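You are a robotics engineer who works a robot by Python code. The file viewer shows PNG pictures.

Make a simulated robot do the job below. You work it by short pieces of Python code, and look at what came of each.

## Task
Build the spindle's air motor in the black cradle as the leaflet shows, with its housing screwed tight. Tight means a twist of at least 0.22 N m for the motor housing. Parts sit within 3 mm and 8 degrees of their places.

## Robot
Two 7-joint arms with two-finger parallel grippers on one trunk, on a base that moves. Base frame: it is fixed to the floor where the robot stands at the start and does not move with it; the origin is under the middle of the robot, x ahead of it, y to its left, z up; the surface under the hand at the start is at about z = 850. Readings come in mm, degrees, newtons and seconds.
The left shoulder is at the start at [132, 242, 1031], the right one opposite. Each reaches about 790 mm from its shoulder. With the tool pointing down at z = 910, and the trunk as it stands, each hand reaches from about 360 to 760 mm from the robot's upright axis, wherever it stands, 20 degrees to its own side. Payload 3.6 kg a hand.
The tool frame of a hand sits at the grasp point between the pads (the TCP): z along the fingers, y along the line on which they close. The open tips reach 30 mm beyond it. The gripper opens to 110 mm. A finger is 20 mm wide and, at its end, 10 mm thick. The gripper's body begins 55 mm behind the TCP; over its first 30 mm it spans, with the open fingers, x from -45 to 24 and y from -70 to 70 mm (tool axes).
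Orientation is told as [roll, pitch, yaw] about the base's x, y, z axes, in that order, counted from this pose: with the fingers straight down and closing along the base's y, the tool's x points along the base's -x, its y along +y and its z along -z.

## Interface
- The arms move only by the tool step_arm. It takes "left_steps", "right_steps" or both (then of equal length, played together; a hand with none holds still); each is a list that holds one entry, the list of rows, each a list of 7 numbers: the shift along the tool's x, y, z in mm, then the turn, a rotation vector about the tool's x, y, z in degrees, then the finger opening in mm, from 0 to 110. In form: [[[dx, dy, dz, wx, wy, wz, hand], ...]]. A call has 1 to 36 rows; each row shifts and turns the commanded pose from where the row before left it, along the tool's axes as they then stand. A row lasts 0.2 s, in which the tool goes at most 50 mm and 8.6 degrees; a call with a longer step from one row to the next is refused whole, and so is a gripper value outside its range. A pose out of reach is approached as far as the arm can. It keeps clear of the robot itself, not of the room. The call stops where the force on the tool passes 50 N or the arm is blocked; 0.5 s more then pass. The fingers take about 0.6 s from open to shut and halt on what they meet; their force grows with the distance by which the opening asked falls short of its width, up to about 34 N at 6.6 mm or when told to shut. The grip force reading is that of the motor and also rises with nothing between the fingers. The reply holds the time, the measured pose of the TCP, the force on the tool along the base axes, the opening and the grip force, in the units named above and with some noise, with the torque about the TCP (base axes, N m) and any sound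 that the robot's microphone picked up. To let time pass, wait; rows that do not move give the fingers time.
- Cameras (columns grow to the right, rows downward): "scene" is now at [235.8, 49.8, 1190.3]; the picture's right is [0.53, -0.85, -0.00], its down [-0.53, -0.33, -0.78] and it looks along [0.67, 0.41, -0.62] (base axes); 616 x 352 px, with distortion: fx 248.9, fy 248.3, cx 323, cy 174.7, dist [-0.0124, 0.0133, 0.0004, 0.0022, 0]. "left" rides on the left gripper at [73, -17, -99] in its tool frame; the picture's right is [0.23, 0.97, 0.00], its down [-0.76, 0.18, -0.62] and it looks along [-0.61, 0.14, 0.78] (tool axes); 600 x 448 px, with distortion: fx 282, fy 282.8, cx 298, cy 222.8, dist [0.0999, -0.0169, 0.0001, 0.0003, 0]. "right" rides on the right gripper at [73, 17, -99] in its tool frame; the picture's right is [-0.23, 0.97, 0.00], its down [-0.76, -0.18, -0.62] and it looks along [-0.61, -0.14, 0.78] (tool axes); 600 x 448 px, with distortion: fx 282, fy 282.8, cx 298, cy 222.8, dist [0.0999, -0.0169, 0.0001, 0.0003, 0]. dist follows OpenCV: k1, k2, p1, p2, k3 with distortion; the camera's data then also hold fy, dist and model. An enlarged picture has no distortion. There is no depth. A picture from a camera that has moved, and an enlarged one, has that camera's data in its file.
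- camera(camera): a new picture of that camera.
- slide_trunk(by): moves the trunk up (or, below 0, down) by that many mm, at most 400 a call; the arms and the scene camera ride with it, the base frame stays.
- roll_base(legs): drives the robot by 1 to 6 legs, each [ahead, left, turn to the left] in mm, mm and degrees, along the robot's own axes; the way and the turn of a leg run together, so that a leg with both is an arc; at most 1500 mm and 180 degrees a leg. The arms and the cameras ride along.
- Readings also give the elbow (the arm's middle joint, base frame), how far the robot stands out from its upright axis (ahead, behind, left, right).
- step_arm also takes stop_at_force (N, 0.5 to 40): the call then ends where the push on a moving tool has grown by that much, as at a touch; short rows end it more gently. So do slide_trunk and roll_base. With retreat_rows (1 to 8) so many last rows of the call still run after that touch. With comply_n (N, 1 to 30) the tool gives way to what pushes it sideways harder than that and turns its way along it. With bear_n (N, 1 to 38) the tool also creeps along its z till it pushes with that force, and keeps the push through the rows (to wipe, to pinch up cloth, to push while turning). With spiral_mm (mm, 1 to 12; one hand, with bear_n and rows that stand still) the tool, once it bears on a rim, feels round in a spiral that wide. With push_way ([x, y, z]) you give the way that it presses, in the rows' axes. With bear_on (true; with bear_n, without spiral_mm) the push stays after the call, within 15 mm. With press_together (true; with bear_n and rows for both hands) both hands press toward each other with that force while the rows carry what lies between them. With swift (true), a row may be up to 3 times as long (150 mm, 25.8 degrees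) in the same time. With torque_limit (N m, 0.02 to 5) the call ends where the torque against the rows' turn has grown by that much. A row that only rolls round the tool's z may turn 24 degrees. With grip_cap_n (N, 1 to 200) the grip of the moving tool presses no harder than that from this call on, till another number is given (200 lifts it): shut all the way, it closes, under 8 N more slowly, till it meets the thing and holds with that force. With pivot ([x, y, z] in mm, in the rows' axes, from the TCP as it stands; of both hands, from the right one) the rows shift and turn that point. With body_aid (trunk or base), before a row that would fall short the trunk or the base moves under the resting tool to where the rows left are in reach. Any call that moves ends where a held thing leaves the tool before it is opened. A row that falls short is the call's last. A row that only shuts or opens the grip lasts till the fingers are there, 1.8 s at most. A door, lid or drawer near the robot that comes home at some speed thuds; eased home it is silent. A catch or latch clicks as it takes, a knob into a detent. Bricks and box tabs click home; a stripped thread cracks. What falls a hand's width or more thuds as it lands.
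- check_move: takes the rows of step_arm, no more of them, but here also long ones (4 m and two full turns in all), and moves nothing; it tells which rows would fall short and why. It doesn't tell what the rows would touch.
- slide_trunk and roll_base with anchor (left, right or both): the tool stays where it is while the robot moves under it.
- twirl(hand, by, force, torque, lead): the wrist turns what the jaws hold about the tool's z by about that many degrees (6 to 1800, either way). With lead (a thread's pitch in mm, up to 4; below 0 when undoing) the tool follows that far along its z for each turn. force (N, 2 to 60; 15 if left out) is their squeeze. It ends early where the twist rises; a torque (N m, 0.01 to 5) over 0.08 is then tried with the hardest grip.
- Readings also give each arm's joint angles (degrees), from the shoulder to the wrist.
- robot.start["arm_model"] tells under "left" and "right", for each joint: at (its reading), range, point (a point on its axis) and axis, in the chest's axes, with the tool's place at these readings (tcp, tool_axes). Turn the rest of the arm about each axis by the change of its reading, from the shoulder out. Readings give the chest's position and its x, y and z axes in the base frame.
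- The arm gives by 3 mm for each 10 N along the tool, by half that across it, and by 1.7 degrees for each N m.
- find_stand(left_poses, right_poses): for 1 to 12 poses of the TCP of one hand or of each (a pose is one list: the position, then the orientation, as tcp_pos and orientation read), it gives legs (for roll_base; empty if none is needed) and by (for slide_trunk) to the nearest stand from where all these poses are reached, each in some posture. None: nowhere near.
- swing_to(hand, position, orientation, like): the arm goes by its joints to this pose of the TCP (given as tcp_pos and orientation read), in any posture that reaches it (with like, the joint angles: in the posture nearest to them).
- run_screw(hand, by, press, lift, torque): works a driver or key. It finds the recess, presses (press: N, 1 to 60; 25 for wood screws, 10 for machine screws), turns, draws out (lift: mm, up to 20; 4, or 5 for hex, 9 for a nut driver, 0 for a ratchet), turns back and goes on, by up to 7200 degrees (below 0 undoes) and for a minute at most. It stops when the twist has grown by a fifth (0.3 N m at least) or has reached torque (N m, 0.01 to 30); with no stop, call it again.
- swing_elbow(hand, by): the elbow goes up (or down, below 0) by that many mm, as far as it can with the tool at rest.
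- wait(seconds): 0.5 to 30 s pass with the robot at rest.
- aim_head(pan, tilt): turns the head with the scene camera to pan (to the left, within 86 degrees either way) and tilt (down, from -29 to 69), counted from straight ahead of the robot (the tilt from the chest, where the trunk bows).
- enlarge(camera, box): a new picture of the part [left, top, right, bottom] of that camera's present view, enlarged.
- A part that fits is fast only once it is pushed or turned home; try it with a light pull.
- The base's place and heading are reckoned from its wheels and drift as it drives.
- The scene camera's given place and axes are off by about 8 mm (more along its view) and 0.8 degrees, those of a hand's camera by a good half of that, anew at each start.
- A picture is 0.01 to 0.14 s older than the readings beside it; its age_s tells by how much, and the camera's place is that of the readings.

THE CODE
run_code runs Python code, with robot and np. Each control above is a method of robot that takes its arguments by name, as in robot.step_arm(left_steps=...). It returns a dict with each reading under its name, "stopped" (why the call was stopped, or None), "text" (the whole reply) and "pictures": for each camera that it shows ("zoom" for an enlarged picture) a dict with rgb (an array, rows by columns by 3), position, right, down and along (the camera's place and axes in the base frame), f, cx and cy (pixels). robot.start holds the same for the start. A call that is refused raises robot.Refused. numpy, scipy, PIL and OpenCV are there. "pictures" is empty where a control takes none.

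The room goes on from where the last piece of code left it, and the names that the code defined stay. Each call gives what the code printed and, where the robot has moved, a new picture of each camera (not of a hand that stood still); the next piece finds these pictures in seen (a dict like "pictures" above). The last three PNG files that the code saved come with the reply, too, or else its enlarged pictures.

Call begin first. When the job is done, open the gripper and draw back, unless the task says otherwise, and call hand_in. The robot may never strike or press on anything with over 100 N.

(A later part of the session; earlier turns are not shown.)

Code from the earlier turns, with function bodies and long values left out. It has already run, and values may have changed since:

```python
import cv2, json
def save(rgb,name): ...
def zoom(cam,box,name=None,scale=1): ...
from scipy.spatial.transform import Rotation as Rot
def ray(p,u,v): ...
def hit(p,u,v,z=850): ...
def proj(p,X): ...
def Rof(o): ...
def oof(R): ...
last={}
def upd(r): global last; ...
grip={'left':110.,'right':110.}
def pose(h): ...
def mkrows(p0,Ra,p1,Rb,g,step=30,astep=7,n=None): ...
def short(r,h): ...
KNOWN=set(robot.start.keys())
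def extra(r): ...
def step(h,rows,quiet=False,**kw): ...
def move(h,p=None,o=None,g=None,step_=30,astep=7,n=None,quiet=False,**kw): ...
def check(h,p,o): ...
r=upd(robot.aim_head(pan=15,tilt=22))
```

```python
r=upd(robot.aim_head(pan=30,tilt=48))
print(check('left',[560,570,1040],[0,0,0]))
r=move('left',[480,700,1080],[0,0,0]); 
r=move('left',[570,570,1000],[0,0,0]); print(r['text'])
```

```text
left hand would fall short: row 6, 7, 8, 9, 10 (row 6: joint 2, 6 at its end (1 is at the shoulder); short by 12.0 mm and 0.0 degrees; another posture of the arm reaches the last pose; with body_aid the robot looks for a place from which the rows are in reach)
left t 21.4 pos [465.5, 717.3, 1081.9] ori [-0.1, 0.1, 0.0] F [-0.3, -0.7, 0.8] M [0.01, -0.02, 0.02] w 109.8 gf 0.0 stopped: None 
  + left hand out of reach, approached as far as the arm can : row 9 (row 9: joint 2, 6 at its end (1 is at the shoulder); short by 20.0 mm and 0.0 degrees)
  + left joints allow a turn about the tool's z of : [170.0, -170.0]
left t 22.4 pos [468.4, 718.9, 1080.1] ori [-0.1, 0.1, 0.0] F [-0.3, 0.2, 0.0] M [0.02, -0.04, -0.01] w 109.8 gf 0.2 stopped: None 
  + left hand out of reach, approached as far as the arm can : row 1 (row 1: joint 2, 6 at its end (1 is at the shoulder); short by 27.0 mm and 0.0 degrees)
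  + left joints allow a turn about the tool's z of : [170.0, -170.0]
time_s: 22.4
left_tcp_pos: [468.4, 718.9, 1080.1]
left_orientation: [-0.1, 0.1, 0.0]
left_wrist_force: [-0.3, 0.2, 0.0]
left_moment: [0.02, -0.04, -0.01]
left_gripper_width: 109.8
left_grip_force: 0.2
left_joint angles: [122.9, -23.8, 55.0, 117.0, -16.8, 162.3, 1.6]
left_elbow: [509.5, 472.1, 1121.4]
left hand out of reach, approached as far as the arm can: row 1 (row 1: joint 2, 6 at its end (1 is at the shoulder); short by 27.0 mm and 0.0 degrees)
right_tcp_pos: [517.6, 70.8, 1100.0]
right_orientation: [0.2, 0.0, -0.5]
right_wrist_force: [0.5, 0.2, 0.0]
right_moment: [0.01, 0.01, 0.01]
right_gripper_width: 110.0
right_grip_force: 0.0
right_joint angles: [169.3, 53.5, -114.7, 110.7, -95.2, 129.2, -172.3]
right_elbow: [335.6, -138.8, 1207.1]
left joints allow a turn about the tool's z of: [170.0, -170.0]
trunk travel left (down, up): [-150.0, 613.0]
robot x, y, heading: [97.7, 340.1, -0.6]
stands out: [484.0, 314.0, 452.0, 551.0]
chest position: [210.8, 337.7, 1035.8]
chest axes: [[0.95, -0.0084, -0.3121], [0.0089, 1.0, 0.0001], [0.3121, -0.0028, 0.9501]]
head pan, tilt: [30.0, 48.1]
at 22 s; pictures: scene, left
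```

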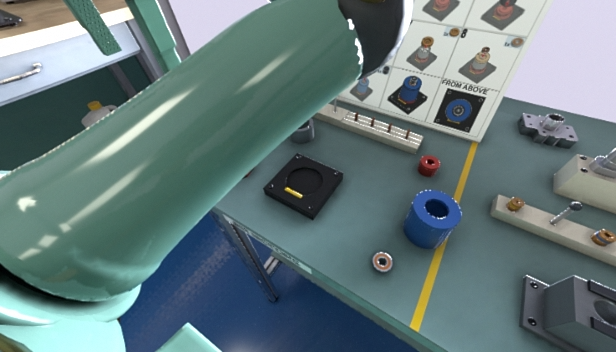

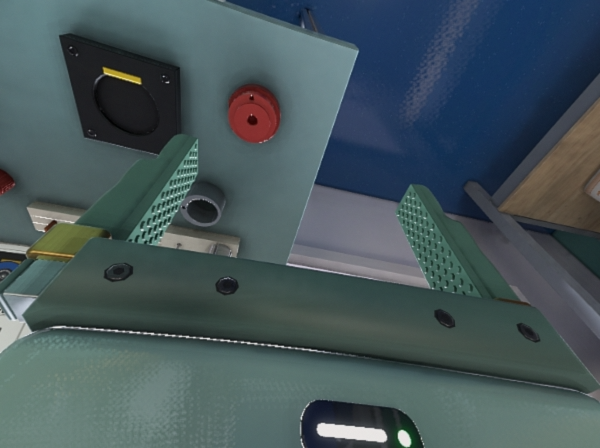

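```python
from scipy.optimize import least_squares
AM=robot.start['arm_model']
def fk_chest(h,q,all_=False):
    m=AM[h]; R=np.eye(3); t=np.zeros(3); pts=[]
    for i in range(7):
        a=np.array(m['axis'][i]);a=a/np.linalg.norm(a);p=np.array(m['point'][i])
        pts.append(R@p+t)
        Ri=Rot.from_rotvec(a*np.radians(q[i]-m['at'][i])).as_matrix()
        t=R@(p-Ri@p)+t; R=R@Ri
    P=R@np.array(m['tcp'])+t; Rt=R@np.array(m['tool_axes']).T
    return (P,Rt,np.array(pts)) if all_ else (P,Rt)
def chest():
    return np.array(last['chest position']),np.array(last['chest axes']).T
def fk(h,q,ch=None):
    c,C=ch or chest(); P,R,pts=fk_chest(h,q,True)
    return C@P+c,C@R,pts@C.T+c
for h in ['left','right']:
    P,R,pts=fk(h,last[h+'_joint angles']); print(P,oof(R),last[h+'_tcp_pos'],pts.round(0))
def ik(h,p,R,q0,w=0.002,ch=None):
    rng=np.array(AM[h]['range']); mid=rng.mean(1); half=(rng[:,1]-rng[:,0])/2
    def f(q):
        P,Rt,_=fk(h,q,ch)
        return np.r_[(P-p),Rot.from_matrix(Rt.T@R).as_rotvec(degrees=True)*5,3*((q-mid)/half)**4]
    s=least_squares(f,np.clip(q0,rng[:,0]+1,rng[:,1]-1),bounds=(rng[:,0],rng[:,1]))
    e=np.linalg.norm(s.fun[:6]); return s.x,e,np.min(np.minimum(s.x-rng[:,0],rng[:,1]-s.x))
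def iks(h,p,o,n=25):
    rng=np.array(AM[h]['range']); out=[]
    rs=np.random.RandomState(0)
    for i in range(n):
        q,e,mg=ik(h,np.array(p,float),Rof(o),rs.uniform(rng[:,0],rng[:,1]))
        if e<2 and not any(np.abs(q-x[0]).max()<8 for x in out): out.append((q,e,mg))
    for q,e,mg in sorted(out,key=lambda x:-x[2]): print(q.round(0),round(e,2),'margin',round(mg),'elbow',fk(h,q)[2][3].round(0))
    return out
for p in [[549,550,920],[549,550,1040],[745,670,920]]:
    print(p); iks('left',p,[0,0,0],15)
print('right'); iks('right',[549,550,950],[0,0,45],15)
print('right'); iks('right',[571,-11,900],[0,0,0],15);
```

```text
[ 468.12762469  717.31142791 1079.33217951] [-0.00902929 -0.06580871 -0.05431518] [468.4, 718.9, 1080.1] [[ 231.  511. 1030.]
 [ 231.  579. 1030.]
 [ 314.  541. 1052.]
 [ 511.  473. 1121.]
 [ 515.  550. 1178.]
 [ 468.  717. 1269.]
 [ 468.  717. 1214.]]
[ 516.93318183   69.42456506 1098.82657466] [ 0.14134917 -0.03027005 -0.53413483] [517.6, 70.8, 1100.0] [[ 228.  164. 1030.]
 [ 227.   96. 1030.]
 [ 253.   20. 1078.]
 [ 335. -140. 1205.]
 [ 404.  -85. 1245.]
 [ 517.   69. 1289.]
 [ 517.   69. 1234.]]
[549, 550, 920]
[ 128.   54.  -97.  125.  141. -111.  107.] 0.03 margin 19 elbow [ 429.  813. 1098.]
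[ 130.   54.  -99.  125. -109.  109. -144.] 0.02 margin 19 elbow [ 427.  812. 1104.]
[549, 550, 1040]
[ 144.   50.  -95.  114. -104.  126. -158.] 0.05 margin 14 elbow [ 415.  797. 1160.]
[ 150.   49. -102.  114.  164. -120.  106.] 0.15 margin 0 elbow [ 404.  795. 1177.]
[745, 670, 920]
[ 116.   43.  -88.   69.  135. -123.   69.] 0.02 margin 29 elbow [ 477.  770. 1064.]
[ 115.   43.  -87.   69. -131.  123.  163.] 0.05 margin 9 elbow [ 478.  770. 1062.]
[134. -18. 122.  69. -93. -95. -12.] 0.07 margin 5 elbow [ 511.  504. 1149.]
[106. -21.  69.  69.  47. 138.  82.] 0.08 margin 2 elbow [ 532.  492. 1027.]
[ 106.  -21.   70.   69.  -29. -137.    6.] 0.08 margin 2 elbow [ 532.  492. 1028.]
right
right
[ 121.   72.  -93.  117.  137. -118.   85.] 0.03 margin 27 elbow [ 348. -192. 1055.]
[ -14.  121.   29.  117.  -94.   87. -166.] 0.06 margin 6 elbow [ 337. -165. 1163.]
[ 159.  -22.  140.  117. -112.  -63.  -44.] 0.11 margin 1 elbow [ 434.  191. 1245.]
[ 135.   71. -110.  117. -116.  111. -172.] 0.08 margin 0 elbow [ 344. -191. 1079.]
at 22 s; pictures: none, as the robot has not moved
```

```python
qA=np.array([128,54,-97,125,141,-111,107.])
for tgt in [[480,760,1130],[500,720,1100],[450,800,1150]]:
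    q,e,mg=ik('left',np.array(tgt,float),Rof([0,0,0]),qA); print(tgt,q.round(0),e,mg)
q0=np.array(last['left_joint angles'])
q1,e,mg=ik('left',np.array([500,720,1100.]),Rof([0,0,0]),qA)
for s in np.linspace(0,1,11):
    P,R,pts=fk('left',q0+(q1-q0)*s); print(P.round(0),R[:,2].round(2),pts[3].round(0))
q2,e,mg=ik('left',np.array([500,720,1100.]),Rof([0,0,0]),[130,54,-99,125,-109,109,-144]); print(q2,e,mg)
for s in np.linspace(0,1,11):
    P,R,pts=fk('left',q0+(q2-q0)*s); print(P.round(0),R[:,2].round(2),pts[3].round(0))
```

```text
[480, 760, 1130] [ 170.   76. -115.  109.  164. -143.   89.] 99.70189958422664 2.842170943040401e-14
[500, 720, 1100] [ 170.   72. -118.  113.  164. -136.   91.] 66.85405916179226 2.842170943040401e-14
[450, 800, 1150] [ 170.   80. -111.  105.  164. -150.   87.] 131.61383525932794 2.842170943040401e-14
[ 468.  717. 1079.] [ 0. -0. -1.] [ 511.  473. 1121.]
[ 377.  775. 1160.] [-0.05  0.38 -0.93] [ 512.  517. 1154.]
[ 259.  800. 1255.] [-0.3   0.71 -0.64] [ 504.  562. 1183.]
[ 140.  747. 1361.] [-0.69  0.7  -0.18] [ 489.  606. 1206.]
[  80.  606. 1448.] [-0.94  0.24  0.26] [ 469.  649. 1222.]
[ 133.  438. 1485.] [-0.76 -0.45  0.48] [ 445.  691. 1230.]
[ 286.  338. 1458.] [-0.18 -0.91  0.38] [ 418.  733. 1229.]
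[ 459.  356. 1375.] [ 0.43 -0.9   0.02] [ 389.  773. 1219.]
[ 564.  466. 1262.] [ 0.69 -0.56 -0.46] [ 359.  810. 1199.]
[ 578.  600. 1150.] [ 0.51 -0.2  -0.83] [ 330.  842. 1169.]
[ 538.  712. 1060.] [ 0.13  0.01 -0.99] [ 302.  868. 1129.]
[ 170.           69.74210452 -113.21516333  119.36086515 -107.75497866
  135.83023256 -172.        ] 78.24568332357785 5.6559201766503975e-12
[ 468.  717. 1079.] [ 0. -0. -1.] [ 511.  473. 1121.]
[ 385.  733. 1145.] [-0.    0.15 -0.99] [ 512.  516. 1154.]
[ 304.  711. 1186.] [-0.05  0.23 -0.97] [ 504.  560. 1182.]
[ 244.  661. 1204.] [-0.11  0.23 -0.97] [ 490.  602. 1206.]
[ 220.  598. 1204.] [-0.14  0.17 -0.97] [ 470.  644. 1222.]
[ 235.  542. 1196.] [-0.13  0.09 -0.99] [ 446.  686. 1232.]
[ 282.  508. 1185.] [-0.08  0.01 -1.  ] [ 420.  726. 1232.]
[ 346.  507. 1171.] [-0.01 -0.04 -1.  ] [ 391.  766. 1224.]
[ 412.  539. 1151.] [ 0.05 -0.05 -1.  ] [ 362.  802. 1207.]
[ 466.  596. 1119.] [ 0.08 -0.04 -1.  ] [ 334.  835. 1179.]
[ 501.  662. 1070.] [ 0.07 -0.03 -1.  ] [ 307.  862. 1142.]
at 22 s; pictures: none, as the robot has not moved
```

```python
c,C=chest()
for dz in [0,60,120,180]:
    ch=(c+[0,0,dz],C)
    print('dz',dz)
    for tgt in [[549,550,885],[549,550,1050],[531,684,1000],[531,684,885],[745,670,900],[745,670,1020],[490,387,880],[490,387,1000],[745,430,900]]:
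        s=''
        for q0 in [qA,[130,54,-99,125,-109,109,-144]]:
            q,e,mg=ik('left',np.array(tgt,float),Rof([0,0,0]),q0,ch=ch); s+=f' {q.round(0)} e{e:.0f} m{mg:.0f} |'
        print(tgt,s)
```

```text
dz 0
[549, 550, 885]  [ 122.   55.  -96.  127.  134. -108.  107.] e0 m17 | [ 126.   54. -102.  127. -112.  104. -141.] e0 m17 |
[549, 550, 1050]  [ 161.   47. -115.  113.  164. -112.   96.] e3 m0 | [ 146.   49.  -95.  113. -104.  128. -159.] e0 m13 |
[531, 684, 1000]  [ 146.   74. -101.  119.  163. -136.   99.] e0 m1 | [ 170.   69. -130.  121. -105.  119. -172.] e15 m0 |
[531, 684, 885]  [ 116.   79.  -89.  127.  136. -118.   88.] e0 m17 | [ 128.   79. -103.  127. -120.  114. -169.] e0 m3 |
[745, 670, 900]  [ 113.   44.  -86.   70.  132. -121.   68.] e0 m32 | [ 140.   40. -134.   81.  -90.   85. -172.] e34 m0 |
[745, 670, 1020]  [ 130.   38.  -95.   59.  150. -135.   72.] e0 m14 | [ 153.   39. -133.   82.  -90.   95. -172.] e67 m0 |
[490, 387, 880]  [ 127.   23. -100.  126.  131.  -93.  129.] e0 m18 | [ 124.   23.  -97.  126. -108.   97. -108.] e0 m18 |
[490, 387, 1000]  [ 140.   24.  -90.  118.  155. -107.  128.] e0 m9 | [ 134.   24.  -85.  118.  -98.  113. -120.] e0 m26 |
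[745, 430, 900]  [ 112.   15.  -85.   65.  132. -120.   91.] e0 m32 | [ 124.   14. -108.   65. -101.  102. -164.] e0 m8 |
dz 60
[549, 550, 885]  [ 109.   55.  -95.  127.  121. -105.  106.] e0 m17 | [ 119.   54. -106.  127. -118.   97. -136.] e0 m17 |
[549, 550, 1050]  [ 140.   52.  -97.  120.  155. -118.  108.] e0 m9 | [ 138.   52.  -96.  120. -105.  119. -152.] e0 m20 |
[531, 684, 1000]  [ 131.   77.  -95.  124.  149. -127.   94.] e0 m15 | [ 157.   75. -124.  124. -112.  116. -172.] e0 m0 |
[531, 684, 885]  [  98.   80.  -82.  128.  122. -109.   83.] e0 m16 | [ 118.   79. -104.  128. -123.  103. -164.] e0 m8 |
[745, 670, 900]  [ 103.   44.  -82.   71.  123. -115.   65.] e0 m41 | [ 133.   40. -133.   79.  -90.   80. -172.] e23 m0 |
[745, 670, 1020]  [ 122.   42.  -91.   66.  141. -127.   70.] e0 m23 | [ 147.   40. -134.   82.  -90.   90. -172.] e49 m0 |
[490, 387, 880]  [ 118.   22. -103.  127.  119.  -92.  131.] e0 m17 | [ 118.   22. -104.  127. -115.   91. -103.] e0 m17 |
[490, 387, 1000]  [134.  24. -95. 123. 143. -99. 128.] e0 m21 | [ 129.   24.  -90.  123. -102.  105. -114.] e0 m21 |
[745, 430, 900]  [ 105.   16.  -83.   66.  123. -115.   89.] e0 m39 | [ 118.   14. -108.   66. -103.   95. -160.] e0 m12 |
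dz 120
[549, 550, 885]  [  96.   54.  -91.  125.  110. -103.  104.] e0 m19 | [ 111.   53. -109.  125. -125.   90. -133.] e0 m19 |
[549, 550, 1050]  [ 130.   54.  -97.  125.  143. -112.  107.] e0 m19 | [ 132.   54.  -99.  125. -109.  110. -145.] e0 m19 |
[531, 684, 1000]  [ 114.   79.  -88.  127.  135. -117.   88.] e0 m17 | [ 128.   79. -103.  127. -121.  113. -169.] e0 m3 |
[531, 684, 885]  [  81.   78.  -76.  126.  109. -100.   79.] e0 m18 | [ 108.   78. -105.  126. -127.   93. -158.] e0 m14 |
[745, 670, 900]  [  94.   43.  -77.   70.  114. -109.   61.] e0 m50 | [ 124.   39. -132.   75.  -90.   74. -172.] e15 m0 |
[745, 670, 1020]  [ 113.   44.  -86.   70.  132. -121.   68.] e0 m32 | [ 140.   40. -134.   81.  -90.   85. -172.] e34 m0 |
[490, 387, 880]  [ 105.   22. -103.  124.  108.  -96.  133.] e0 m20 | [ 112.   20. -110.  124. -123.   86. -100.] e0 m20 |
[490, 387, 1000]  [ 127.   23. -100.  126.  131.  -93.  129.] e0 m18 | [ 124.   23.  -97.  126. -108.   97. -108.] e0 m18 |
[745, 430, 900]  [  97.   15.  -81.   65.  113. -110.   85.] e0 m38 | [ 112.   14. -109.   65. -105.   89. -157.] e0 m15 |
dz 180
[549, 550, 885]  [  82.   53.  -86.  121.   99. -101.  101.] e0 m23 | [ 103.   51. -112.  121. -130.   83. -129.] e0 m23 |
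[549, 550, 1050]  [ 119.   55.  -96.  127.  131. -107.  106.] e0 m17 | [ 125.   54. -103.  127. -114.  102. -140.] e0 m17 |
[531, 684, 1000]  [  97.   80.  -82.  128.  121. -108.   83.] e0 m16 | [ 117.   79. -104.  128. -124.  102. -163.] e0 m9 |
[531, 684, 885]  [ 67.  75. -71. 121.  98. -93.  75.] e0 m23 | [  99.   75. -107.  121. -130.   82. -153.] e0 m19 |
[745, 670, 900]  [  85.   41.  -71.   66.  105. -104.   56.] e0 m59 | [ 116.   37. -130.   70.  -90.   69. -172.] e11 m0 |
[745, 670, 1020]  [ 103.   44.  -82.   71.  123. -115.   65.] e0 m41 | [ 133.   40. -133.   79.  -90.   80. -172.] e23 m0 |
[490, 387, 880]  [  89.   23.  -99.  120.   98. -102.  132.] e0 m24 | [ 105.   19. -115.  120. -130.   82.  -98.] e0 m24 |
[490, 387, 1000]  [ 118.   22. -103.  127.  119.  -92.  131.] e0 m17 | [ 118.   22. -104.  127. -115.   91. -103.] e0 m17 |
[745, 430, 900]  [  89.   13.  -78.   60.  104. -105.   80.] e0 m36 | [ 105.   12. -109.   60. -107.   84. -156.] e0 m16 |
at 22 s; pictures: none, as the robot has not moved
```

```python
r=upd(robot.slide_trunk(by=100)); print(r['text'])
```

```text
time_s: 24.2
left_tcp_pos: [420.6, 719.4, 1211.1]
left_orientation: [0.1, -6.9, -0.1]
left_wrist_force: [1.4, -0.4, -0.2]
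left_moment: [0.01, 0.03, 0.03]
left_gripper_width: 109.8
left_grip_force: 0.1
left_joint angles: [122.6, -23.5, 54.3, 117.0, -18.1, 163.8, -0.1]
left_elbow: [459.2, 473.9, 1256.5]
right_tcp_pos: [489.2, 73.1, 1219.2]
right_orientation: [0.2, -3.9, -1.0]
right_wrist_force: [1.2, -0.4, -0.9]
right_moment: [0.01, 0.0, 0.01]
right_gripper_width: 110.0
right_grip_force: 0.1
right_joint angles: [169.6, 50.0, -121.9, 108.1, -90.6, 122.9, -172.1]
right_elbow: [280.6, -125.4, 1329.5]
trunk travel left (down, up): [-250.0, 513.0]
robot x, y, heading: [97.7, 340.1, -0.6]
stands out: [435.0, 314.0, 452.0, 541.0]
chest position: [169.9, 338.0, 1136.2]
chest axes: [[0.9802, -0.0086, -0.1977], [0.0088, 1.0, 0.0001], [0.1977, -0.0018, 0.9803]]
head pan, tilt: [30.0, 48.1]
the left hand was carried 48.0 mm aside
the right hand was carried 28.0 mm aside
at 24 s; pictures: scene, right, left
```

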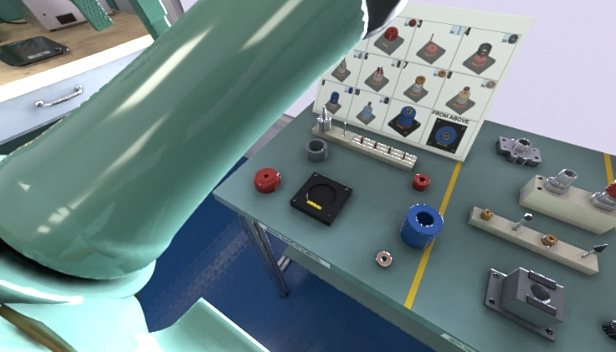

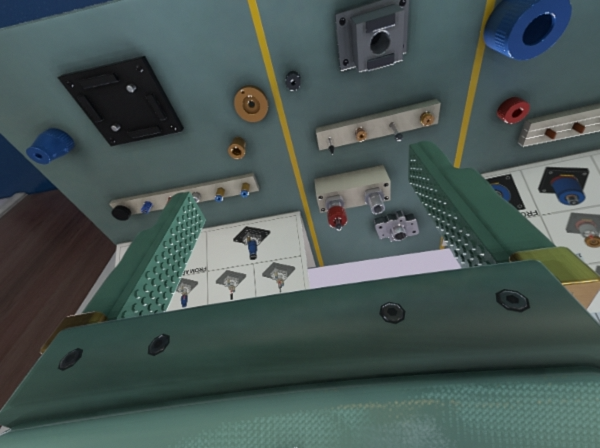

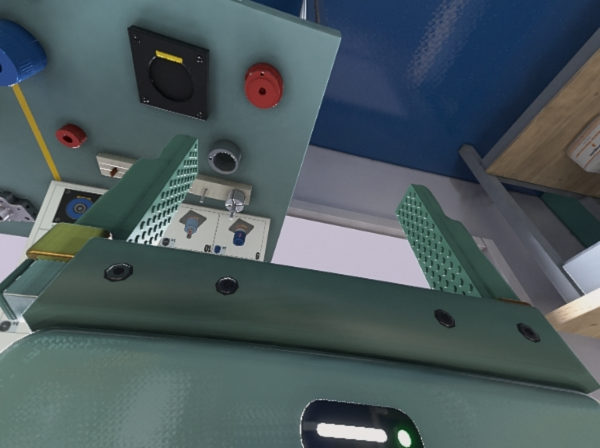

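```python
for tgt in [[549,550,885],[549,550,1100],[531,684,1000],[531,684,885],[745,670,900],[745,670,1020],[490,387,880],[745,430,900]]:
    q,e,mg=ik('left',np.array(tgt,float),Rof([0,0,0]),qA); print(tgt,q.round(0),round(e),round(mg))
q1,e,mg=ik('left',np.array([560,600,1100.]),Rof([0,0,0]),qA); print(q1,e,mg)
try:
    r=upd(robot.swing_to(hand='left',position=[560,600,1100],orientation=[0,0,0],like=[float(x) for x in q1])); print(r['text'])
except robot.Refused as ex: print('refused',ex)
```

```text
[549, 550, 885] [  93.   51.  -91.  117.  114. -103.   99.] 0 27
[549, 550, 1100] [ 133.   48. -100.  110.  154. -118.  102.] 0 10
[531, 684, 1000] [ 115.   73.  -94.  118.  137. -118.   85.] 0 26
[531, 684, 885] [  84.   73.  -81.  118.  114. -103.   78.] 0 26
[745, 670, 900] [  89.   34.  -72.   53.  113. -113.   55.] 0 51
[745, 670, 1020] [ 106.   34.  -81.   51.  130. -126.   62.] 0 34
[490, 387, 880] [ 100.   23. -101.  118.  113.  -97.  125.] 0 26
[745, 430, 900] [  91.    7.  -76.   46.  111. -113.   75.] 0 30
[ 133.81545104   53.91236287 -102.03985512  107.67093521  154.04766236
 -121.37690616   95.52945791] 0.05115929834018161 9.952337638189789
time_s: 32.3
left_tcp_pos: [560.9, 600.7, 1100.1]
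left_orientation: [0.0, 0.0, 0.1]
left_wrist_force: [0.2, -0.2, 0.2]
left_moment: [-0.02, 0.01, 0.0]
left_gripper_width: 109.8
left_grip_force: 0.0
left_joint angles: [134.4, 53.7, -103.4, 107.7, 153.4, -120.1, 94.6]
left_elbow: [367.5, 812.6, 1242.8]
right_tcp_pos: [488.4, 73.1, 1219.8]
right_orientation: [0.2, -4.2, -1.0]
right_wrist_force: [0.5, 0.4, 0.0]
right_moment: [-0.03, -0.01, 0.02]
right_gripper_width: 110.0
right_grip_force: 0.0
right_joint angles: [169.2, 50.1, -121.9, 108.3, -90.6, 122.5, -171.8]
right_elbow: [277.5, -129.4, 1331.2]
trunk travel left (down, up): [-250.0, 513.0]
robot x, y, heading: [97.7, 340.1, -0.6]
stands out: [514.0, 314.0, 547.0, 541.0]
chest position: [167.4, 338.7, 1138.5]
chest axes: [[0.9809, -0.0087, -0.1941], [0.0089, 1.0, 0.0], [0.1941, -0.0017, 0.981]]
head pan, tilt: [30.0, 48.1]
at 32 s; pictures: scene, left
```

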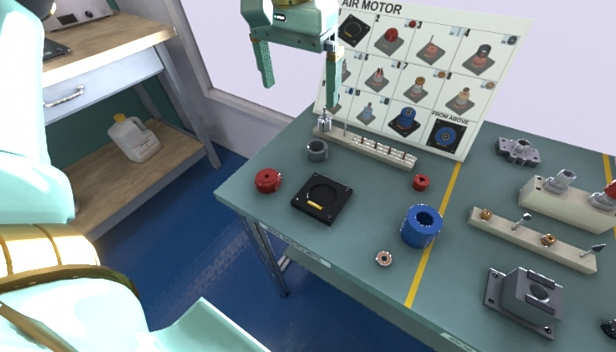

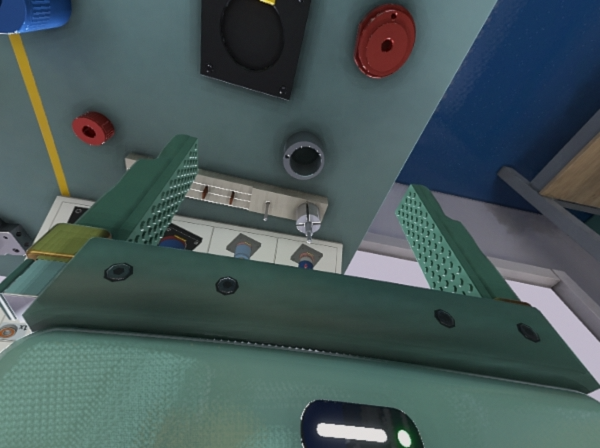

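```python
r=move('left',[520,560,980],[0,0,0])
p=robot.camera(camera='left')['pictures']['left']
print({k:v for k,v in p.items() if k!='rgb'})
uv=proj(p,[549,550,865])[0];print(uv)
z=zoom('left',[uv[0]-110,uv[1]-82,uv[0]+110,uv[1]+82],'a.png',2)
print({k:v for k,v in z.items() if k!='rgb'},z['rgb'].shape)
```

```text
left t 33.7 pos [518.4, 559.9, 978.9] ori [0.0, 0.0, 0.2] F [-0.3, 1.3, -0.4] M [0.01, -0.01, 0.0] w 109.8 gf 0.0 stopped: None 
  + left joints allow a turn about the tool's z of : [310.0, -90.0]
{'position': array([ 444.4,  543.4, 1078.6]), 'right': array([-2.301e-01,  9.731e-01,  3.000e-04]), 'down': array([0.76  , 0.1795, 0.6246]), 'along': array([ 0.6078,  0.144 , -0.7809]), 'f': 282.0, 'cx': 298.0, 'cy': 222.8, 'fy': 282.8, 'dist': array([ 0.0999, -0.0169,  0.0001,  0.0003,  0.    ]), 'model': 'radial', 'age_s': 0.05}
[276.29378374 157.97084235]
{'position': array([ 444.4,  543.4, 1078.6]), 'right': array([-2.301e-01,  9.731e-01,  3.000e-04]), 'down': array([0.76  , 0.1795, 0.6246]), 'along': array([ 0.6078,  0.144 , -0.7809]), 'f': 781.3, 'cx': 358.4, 'cy': 400.1, 'age_s': 0.05} (447, 600, 3)
at 34 s; pictures: scene, left, a.png
```

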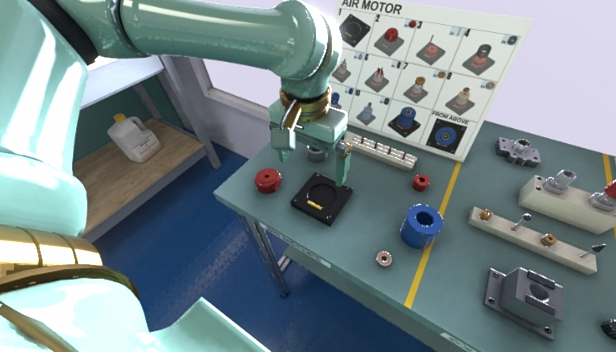

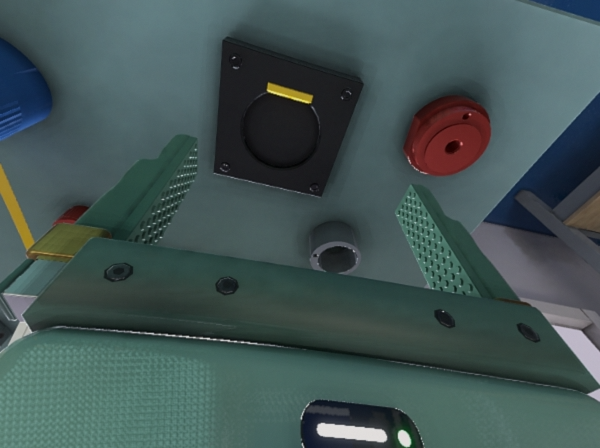

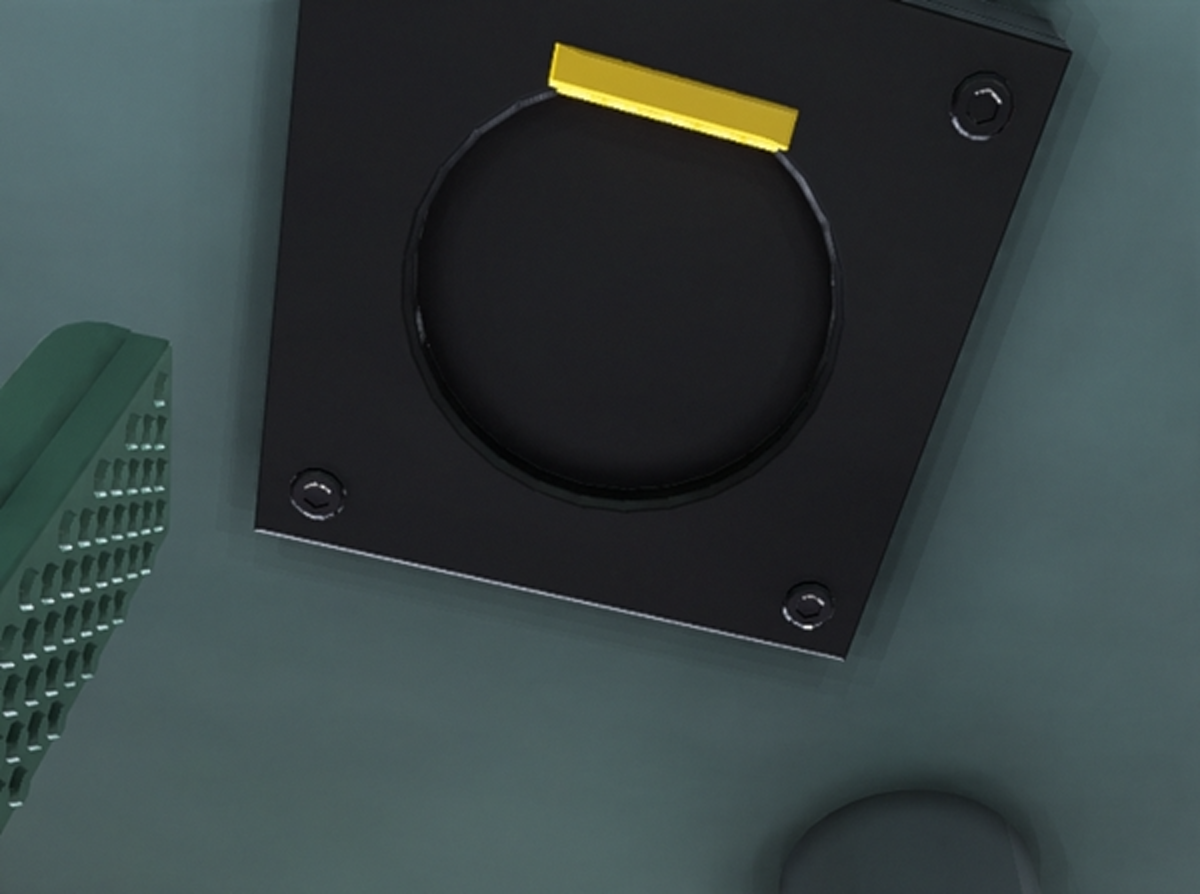

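```python
for i in range(6):
    r=upd(robot.wait(seconds=0.5))
    rr=robot.camera(camera='left'); p=rr['pictures']['left']
    print(r['left_tcp_pos'],r['left_orientation'],r['left_wrist_force'],p['position'],p['along'],p['right'])
print(rr.keys(), rr['text'])
print(r['text'])
```

```text
[518.4, 559.8, 979.3] [-0.1, 0.0, 0.1] [0.2, 0.3, -0.2] [ 444.3  543.5 1079. ] [ 0.6079  0.1427 -0.7811] [-2.296e-01  9.733e-01 -9.000e-04]
[518.4, 559.8, 979.3] [-0.1, 0.0, 0.1] [0.5, -0.4, -0.2] [ 444.4  543.5 1079.1] [ 0.6079  0.1428 -0.781 ] [-2.297e-01  9.732e-01 -8.000e-04]
[518.4, 559.8, 979.3] [-0.1, 0.0, 0.1] [0.3, 0.0, -0.4] [ 444.4  543.5 1079.1] [ 0.6079  0.1428 -0.7811] [-2.297e-01  9.732e-01 -8.000e-04]
[518.4, 559.8, 979.3] [-0.1, 0.0, 0.1] [0.3, -0.5, -0.5] [ 444.4  543.5 1079.1] [ 0.6079  0.1428 -0.7811] [-2.296e-01  9.732e-01 -8.000e-04]
[518.4, 559.8, 979.3] [-0.1, 0.0, 0.1] [-1.1, -0.1, 0.6] [ 444.4  543.5 1079.1] [ 0.6079  0.1428 -0.7811] [-2.296e-01  9.733e-01 -7.000e-04]
[518.4, 559.8, 979.3] [-0.1, 0.0, 0.1] [0.2, 0.0, 0.0] [ 444.4  543.5 1079.1] [ 0.6078  0.1428 -0.7811] [-2.296e-01  9.733e-01 -8.000e-04]
dict_keys(['stopped', 'text', 'taken', 'pictures']) taken
time_s: 36.8
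left_tcp_pos: [518.4, 559.8, 979.3]
left_orientation: [-0.1, 0.0, 0.1]
left_wrist_force: [0.2, 0.0, 0.0]
left_mean force: [0.02, 0.38, -0.47]
left_moment: [-0.02, 0.01, -0.02]
left_gripper_width: 109.8
left_grip_force: 0.1
left_joint angles: [119.4, 54.6, -104.4, 124.5, 130.7, -102.0, 100.5]
left_elbow: [386.5, 813.7, 1193.1]
right_tcp_pos: [488.5, 73.1, 1219.8]
right_orientation: [0.2, -4.2, -1.0]
right_wrist_force: [0.0, -0.4, -0.5]
right_mean force: [0.07, 0.16, -0.15]
right_moment: [-0.03, 0.01, 0.01]
right_gripper_width: 110.0
right_grip_force: 0.1
right_joint angles: [169.2, 50.1, -121.9, 108.3, -90.6, 122.5, -171.8]
right_elbow: [277.5, -129.4, 1331.2]
trunk travel left (down, up): [-250.0, 513.0]
robot x, y, heading: [97.7, 340.1, -0.6]
stands out: [474.0, 314.0, 547.0, 541.0]
chest position: [167.5, 338.7, 1138.5]
chest axes: [[0.9809, -0.0087, -0.1942], [0.0089, 1.0, 0.0], [0.1942, -0.0017, 0.981]]
head pan, tilt: [30.0, 48.1]
at 37 s; pictures: scene
```

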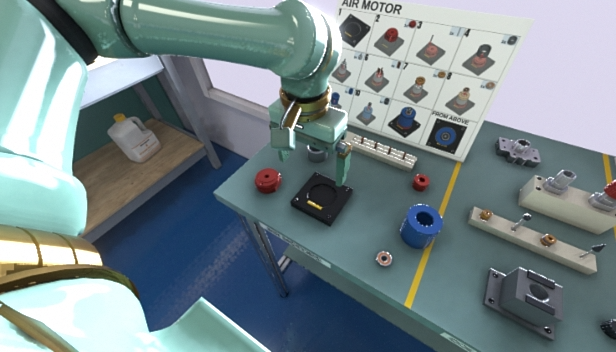

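```python
def look(cam,X,half=50,name=None,scale=2,p=None):
    p=p or robot.camera(camera=cam)['pictures'][cam]
    uv=proj(p,X)[0]; H,W=p['rgb'].shape[:2]; hh=half*H/W
    u=np.clip(uv[0],half,W-half); v=np.clip(uv[1],hh,H-hh)
    z=zoom(cam,[round(u-half),round(v-hh),round(u+half),round(v+hh)],name,scale)
    z['cam']=cam
    return z
def settle(t=0.5):
    return upd(robot.wait(seconds=t))
r=move('left',[470,400,1000],[0,0,0]); settle()
z=look('left',[490,387,857],50,'a.png')
print({k:v for k,v in z.items() if k!='rgb'})
```

```text
left t 38.4 pos [470.0, 401.2, 1001.5] ori [0.4, 0.0, -0.1] F [-0.7, 0.2, 0.3] M [0.0, 0.05, -0.04] w 109.8 gf 0.1 stopped: None 
  + left joints allow a turn about the tool's z of : [340.0, -100.0]
{'position': array([ 395.3,  384.1, 1102.6]), 'right': array([-0.2215,  0.9752,  0.0034]), 'down': array([0.7621, 0.1708, 0.6245]), 'along': array([ 0.6084,  0.1409, -0.781 ]), 'f': 1705.3, 'cx': 431.3, 'cy': 770.6, 'age_s': 0.036, 'cam': 'left'}
at 39 s; pictures: scene, left, a.png
```

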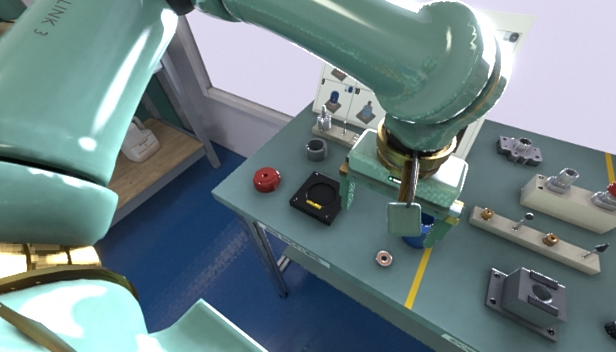

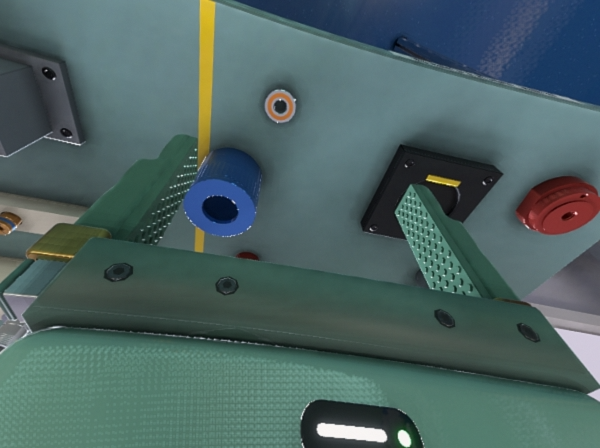

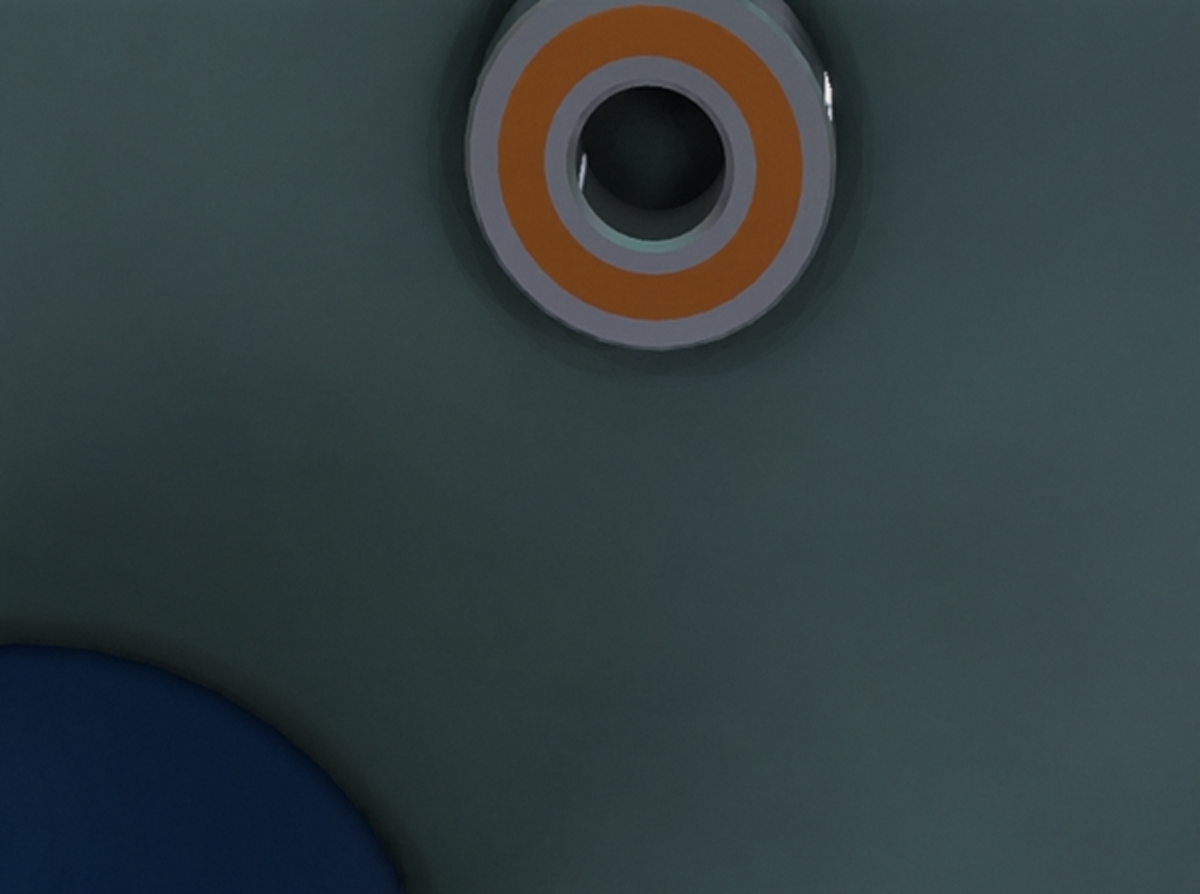

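```python
def ringpts(z):
    im=cv2.GaussianBlur(z['rgb'].astype(np.float32),(0,0),0.8)
    s=(im[...,0]-im[...,2])/(im.sum(2)+10)
    hi=np.percentile(s[s>0.2],50) if (s>0.2).sum()>200 else None
    if hi is None: return None
    k=4; su=cv2.resize(s,None,fx=k,fy=k,interpolation=cv2.INTER_LINEAR)
    m=(su>(hi-0.03)/2).astype(np.uint8)
    cs,hh=cv2.findContours(m,cv2.RETR_CCOMP,cv2.CHAIN_APPROX_NONE)
    best=None
    for i,c in enumerate(cs):
        if hh[0][i][3]==-1 and hh[0][i][2]!=-1:
            ch=[j for j in range(len(cs)) if hh[0][j][3]==i]; j=max(ch,key=lambda j:cv2.contourArea(cs[j]))
            ra=cv2.contourArea(cs[j])/cv2.contourArea(c)
            if 0.35<ra<0.62 and (best is None or len(c)>len(best[0])): best=(c,cs[j])
    if best is None: return None
    f=lambda c:((c[:,0,:]+0.5)/k-0.5)[np.linspace(0,len(c)-1,40,endpoint=False).astype(int)]
    return f(best[0]),f(best[1])
def hits(p,uv,zz):
    uv=np.array(uv,float)
    x=(uv[:,0]-p['cx'])/p['f']; y=(uv[:,1]-p['cy'])/p['f']
    d=np.array(p['along'])+x[:,None]*np.array(p['right'])+y[:,None]*np.array(p['down'])
    o=np.array(p['position']); return o+d*((zz-o[2])/d[:,2])[:,None]
def circfit(P):
    A=np.c_[2*P[:,0],2*P[:,1],np.ones(len(P))]; b=(P[:,:2]**2).sum(1)
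    s=np.linalg.lstsq(A,b,rcond=None)[0]; r=np.sqrt(s[2]+s[0]**2+s[1]**2)
    return s[:2],r,np.std(np.hypot(P[:,0]-s[0],P[:,1]-s[1]))
o,i=ringpts(z); print(circfit(hits(z,o,857)),circfit(hits(z,i,857)))
B=np.r_[circfit(hits(z,o,857))[0],857]
cal=[]
def calview(h='left',store=None,B_=None):
    settle(0.6)
    z=look(h,B if B_ is None else B_,50); rp=ringpts(z)
    if rp is None: print('no ring'); return
    z['tcp']=pose(h); z['ring']=rp; (cal if store is None else store).append(z)
    c=circfit(hits(z,rp[0],857)); 
    Rt=z['tcp'][1]; Rc=np.array([z['right'],z['down'],z['along']]).T
    print(last[h+'_tcp_pos'],last[h+'_orientation'],c[0].round(2),round(c[1],2),(Rt.T@(z['position']-z['tcp'][0])).round(2),(Rt.T@Rc)[:,2].round(4))
calview()
for p_,o_ in [([450,400,950],[0,0,0]),([420,420,1010],[0,0,0]),([470,430,990],[0,0,-40]),([470,430,990],[0,0,-90])]:
    r=move('left',p_,o_,quiet=True); calview()
```

```text
(array([470.18383318, 386.74110543]), np.float64(10.554242025059018), np.float64(0.013799892950081586)) (array([470.20723163, 386.74141982]), np.float64(7.43854914014229), np.float64(0.01191965624328631))
[469.2, 401.9, 1000.9] [0.1, 0.0, -0.3] [470.14 386.66] 10.55 [  73.71  -18.11 -101.63] [-0.6075  0.1429  0.7814]
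  + left joints allow a turn about the tool's z of : [340.0, -100.0]
[450.9, 398.5, 948.9] [0.0, 0.0, 0.2] [469.15 387.22] 10.47 [  73.86  -16.34 -102.3 ] [-0.608   0.1396  0.7816]
  + left joints allow a turn about the tool's z of : [350.0, -90.0]
[420.6, 419.6, 1012.0] [0.2, 0.0, -0.2] [468.9  386.92] 10.44 [ 74.94 -17.01 -99.96] [-0.6074  0.1409  0.7818]
  + left joints allow a turn about the tool's z of : [300.0, -140.0]
[467.8, 429.5, 989.1] [-0.1, 0.1, -39.7] [472.03 385.91] 10.47 [ 73.5  -16.73 -98.84] [-0.6082  0.1396  0.7814]
  + left joints allow a turn about the tool's z of : [250.0, -190.0]
[470.0, 430.0, 988.9] [0.3, -0.2, -90.3] [474.42 384.19] 10.48 [  74.36  -16.57 -100.55] [-0.608   0.1416  0.7812]
at 47 s; pictures: scene, left, 076_zoom.png, 080_zoom.png, 084_zoom.png
```

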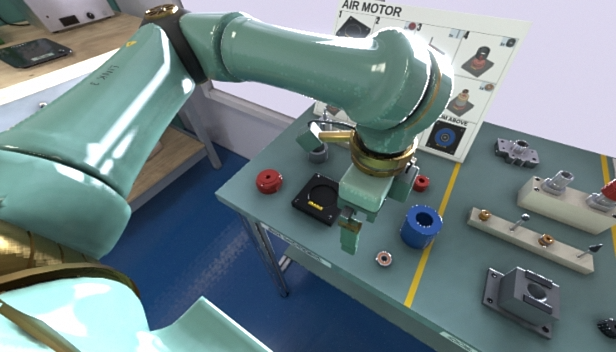

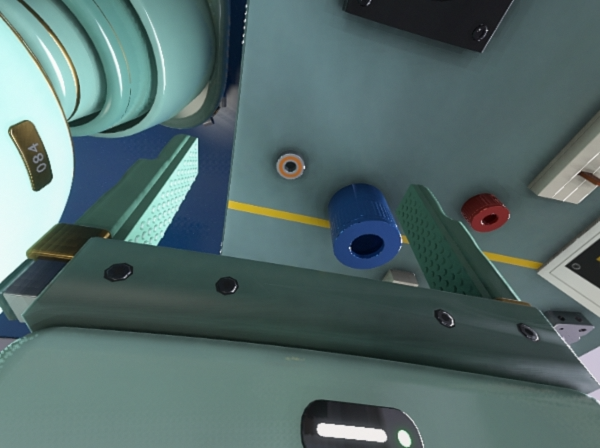

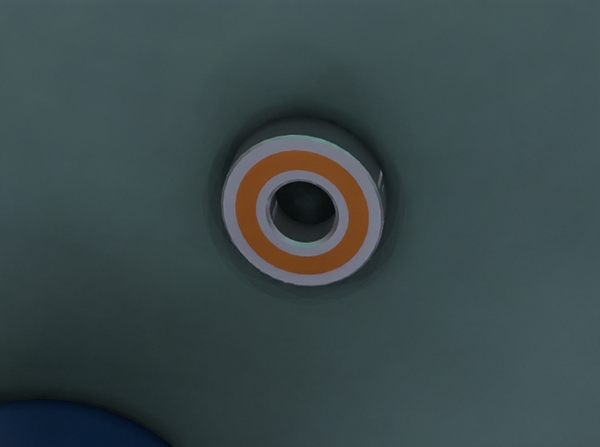

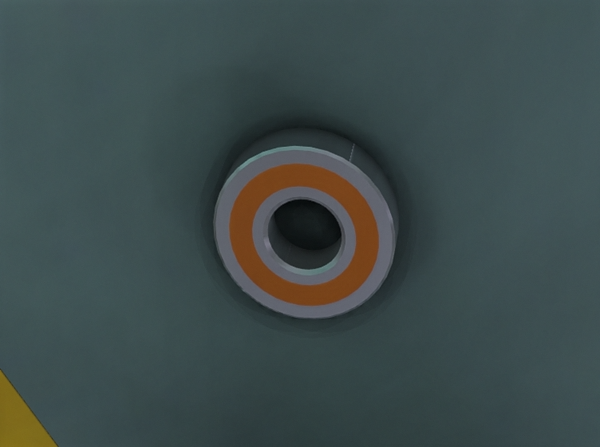

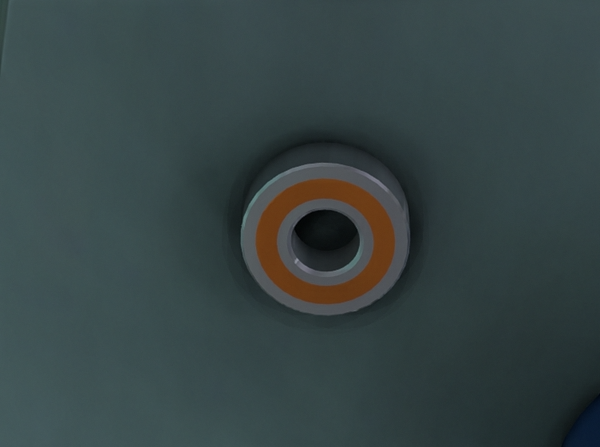

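```python
KNOWN|={"left joints allow a turn about the tool's z of","right joints allow a turn about the tool's z of",'left_mean force','right_mean force'}
for p_,o_ in [([480,420,975],[0,0,-135]),([500,400,990],[0,0,-180]),([490,350,1000],[0,0,-225]),([470,420,975],[0,0,-150]),([460,470,960],[0,0,-70]),([440,440,940],[0,0,-30]),([430,390,920],[0,0,10]),([440,370,960],[0,0,45]),([480,400,990],[0,18,10]),([470,430,990],[15,0,0]),([440,380,980],[-12,-10,0])]:
    r=move('left',p_,o_,quiet=True); calview()
save(seen['scene']['rgb'],'a.png')
```

```text
[481.3, 421.6, 975.8] [-0.1, -0.1, -135.0] [473.42 380.96] 10.46 [ 72.16 -16.79 -99.8 ] [-0.6077  0.1406  0.7817]
[500.5, 399.6, 989.2] [-0.1, -0.2, -180.1] [470.97 380.14] 10.46 [  72.22  -17.5  -100.32] [-0.6067  0.1433  0.7819]
[490.3, 348.8, 1001.0] [-0.1, 0.0, 135.2] [467.46 379.59] 10.43 [ 71.33 -16.47 -99.47] [-0.6078  0.1428  0.7812]
[470.2, 420.3, 972.2] [0.3, 0.1, -150.1] [473.07 381.57] 10.43 [  72.19  -18.39 -100.97] [-0.607   0.1406  0.7822]
[458.2, 469.0, 961.3] [-0.2, 0.1, -70.0] [472.98 385.57] 10.46 [  74.33  -17.84 -100.61] [-0.6058  0.143   0.7827]
[441.9, 441.6, 940.3] [-0.2, -0.1, -30.0] [470.84 387.11] 10.45 [  74.12  -18.07 -101.07] [-0.6043  0.1423  0.784 ]
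[430.2, 389.1, 919.1] [0.4, -0.1, 9.9] [468.58 387.02] 10.47 [  74.26  -16.35 -101.15] [-0.6073  0.1405  0.7819]
[438.4, 370.4, 960.2] [0.0, -0.1, 45.1] [466.47 384.85] 10.45 [ 72.9  -16.91 -99.93] [-0.6078  0.1387  0.7818]
[481.1, 399.0, 989.6] [-0.6, 18.0, 10.0] [467.68 387.09] 10.5 [  74.09  -15.41 -100.05] [-0.6068  0.1426  0.782 ]
[468.6, 432.3, 990.1] [15.3, 0.3, 0.0] [470.77 388.73] 10.52 [ 71.88 -16.82 -99.59] [-0.6065  0.1438  0.782 ]
[441.6, 377.9, 979.3] [-11.6, -10.1, 0.0] [469.07 386.34] 10.42 [  74.34  -15.95 -101.6 ] [-0.6056  0.1382  0.7836]
at 75 s; pictures: scene, left, a.png
```

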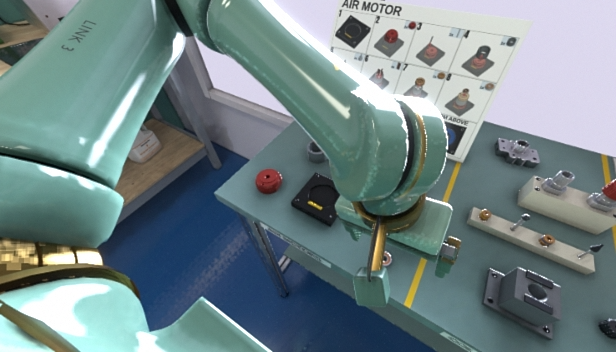

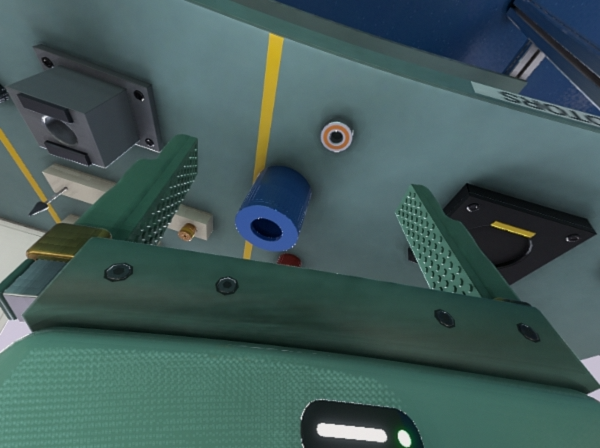

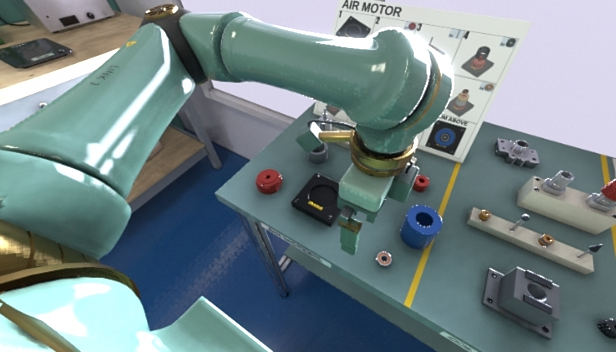

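```python
def Rcam(z):
    M=np.array([z['right'],z['down'],z['along']],float).T
    U,_,Vt=np.linalg.svd(M); return U@Vt
def corrected(z,x,base=None):
    Rc,pc=(Rcam(z),np.array(z['position'],float)) if base is None else base
    Rn=Rc@Rot.from_rotvec(x[3:6],degrees=True).as_matrix()
    q=dict(z); q['position']=pc+Rc@x[:3]; q['right'],q['down'],q['along']=Rn.T
    if len(x)>6: q['f']=z['f']*(1+x[6])
    return q
def fitcal(cal,mode,withf=False,B0=None):
    B0=B if B0 is None else B0
    tm=np.mean([z['tcp'][1].T@(z['position']-z['tcp'][0]) for z in cal],0)
    Rm=Rot.from_matrix([z['tcp'][1].T@Rcam(z) for z in cal]).mean().as_matrix()
    def f(v,show=False):
        res=[]
        for z in cal:
            base=None if mode=='cam' else (z['tcp'][1]@Rm,z['tcp'][0]+z['tcp'][1]@tm)
            q=corrected(z,v[5:],base)
            for k in range(2):
                P=hits(q,z['ring'][k],v[2]); res.append(np.hypot(P[:,0]-v[0],P[:,1]-v[1])-v[3+k])
            if show: c=circfit(P); print((c[0]-v[:2]).round(2),end=' ')
        return np.concatenate(res)
    s=least_squares(f,np.r_[B0,10.5,7.4,np.zeros(7 if withf else 6)])
    print(mode,s.x.round(3),'rms',np.sqrt(np.mean(s.fun**2)).round(3)); f(s.x,True); print()
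    return s.x,tm,Rm
xc,tm,Rm=fitcal(cal,'cam'); xt,_,_=fitcal(cal,'tcp'); fitcal(cal,'cam',True)
print(tm,Rm.T)
for z in cal: print((z['position']-z['tcp'][1]@np.array([73,-17,-99.5])-z['tcp'][0]).round(1),end=' ')
```

```text
cam [ 4.70006e+02  3.83197e+02  8.60184e+02  1.05650e+01  7.47400e+00
 -3.25800e+00  2.34300e+00 -4.53300e+00 -3.70000e-02 -2.15000e-01
  3.68000e-01] rms 0.415
[ 0.58 -0.21] [-0.05  0.24] [-0.48 -0.42] [-0.05 -0.75] [0.55 0.02] [ 0.11 -0.48] [-0.04  0.5 ] [-0.42 -0.3 ] [0.46 0.72] [-0.59 -0.36] [-0.4  -0.32] [0.4  0.13] [-0.2  -0.46] [-0.03  0.45] [0.41 0.66] [-0.24  0.58] 
tcp [ 4.71063e+02  3.82994e+02  8.60580e+02  1.04150e+01  7.37200e+00
 -7.50400e+00  5.86300e+00 -1.39400e+00  8.14000e-01  7.98000e-01
  2.76000e-01] rms 0.539
[0.05 0.66] [-0.63 -0.1 ] [0.1  0.83] [ 0.05 -0.72] [-0.63 -0.27] [-0.37  0.39] [-0.19  0.54] [ 0.2 -0.9] [0.83 0.24] [-0.34 -0.39] [0.65 0.22] [ 0.71 -0.24] [-1.32  0.33] [ 0.65 -0.83] [-0.15  0.29] [ 0.32 -0.01] 
cam [ 4.69969e+02  3.83249e+02  8.59692e+02  1.05610e+01  7.47000e+00
 -2.06900e+00  4.08300e+00 -1.63360e+01  4.68000e-01 -4.66000e-01
  3.24000e-01  5.70000e-02] rms 0.387
[ 0.63 -0.26] [-0.12  0.24] [-0.32 -0.23] [ 0.07 -0.74] [ 0.57 -0.08] [ 0.07 -0.5 ] [-0.11  0.55] [-0.49 -0.29] [0.46 0.69] [-0.51 -0.  ] [-0.31 -0.28] [0.53 0.23] [-0.24 -0.49] [-0.1   0.42] [0.03 0.31] [-0.09  0.39] 
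[  73.38706496  -16.95483628 -100.48980842] [[ 2.27010740e-01  9.73892220e-01  2.61013896e-04]
 [-7.61565041e-01  1.77685085e-01 -6.23254923e-01]
 [-6.07029499e-01  1.41286782e-01  7.82018691e-01]]
[-0.7 -1.1  2.1] [-0.9  0.7  2.8] [-1.9 -0.   0.5] [-0.2  0.5 -0.7] [0.4 1.4 1. ] [-0.4 -0.7  0.3] [-0.8  0.5  0.8] [-1.6  0.8 -0. ] [-1.4  0.8  1.5] [-1.2  1.   1.1] [-1.5 -0.4  1.6] [-1.4  0.4  1.6] [0.  0.1 0.4] [-1.1  1.4  0.8] [1.1 0.2 0.1] [-1.6  1.4  1.6]
at 75 s; pictures: none, as the robot has not moved
```

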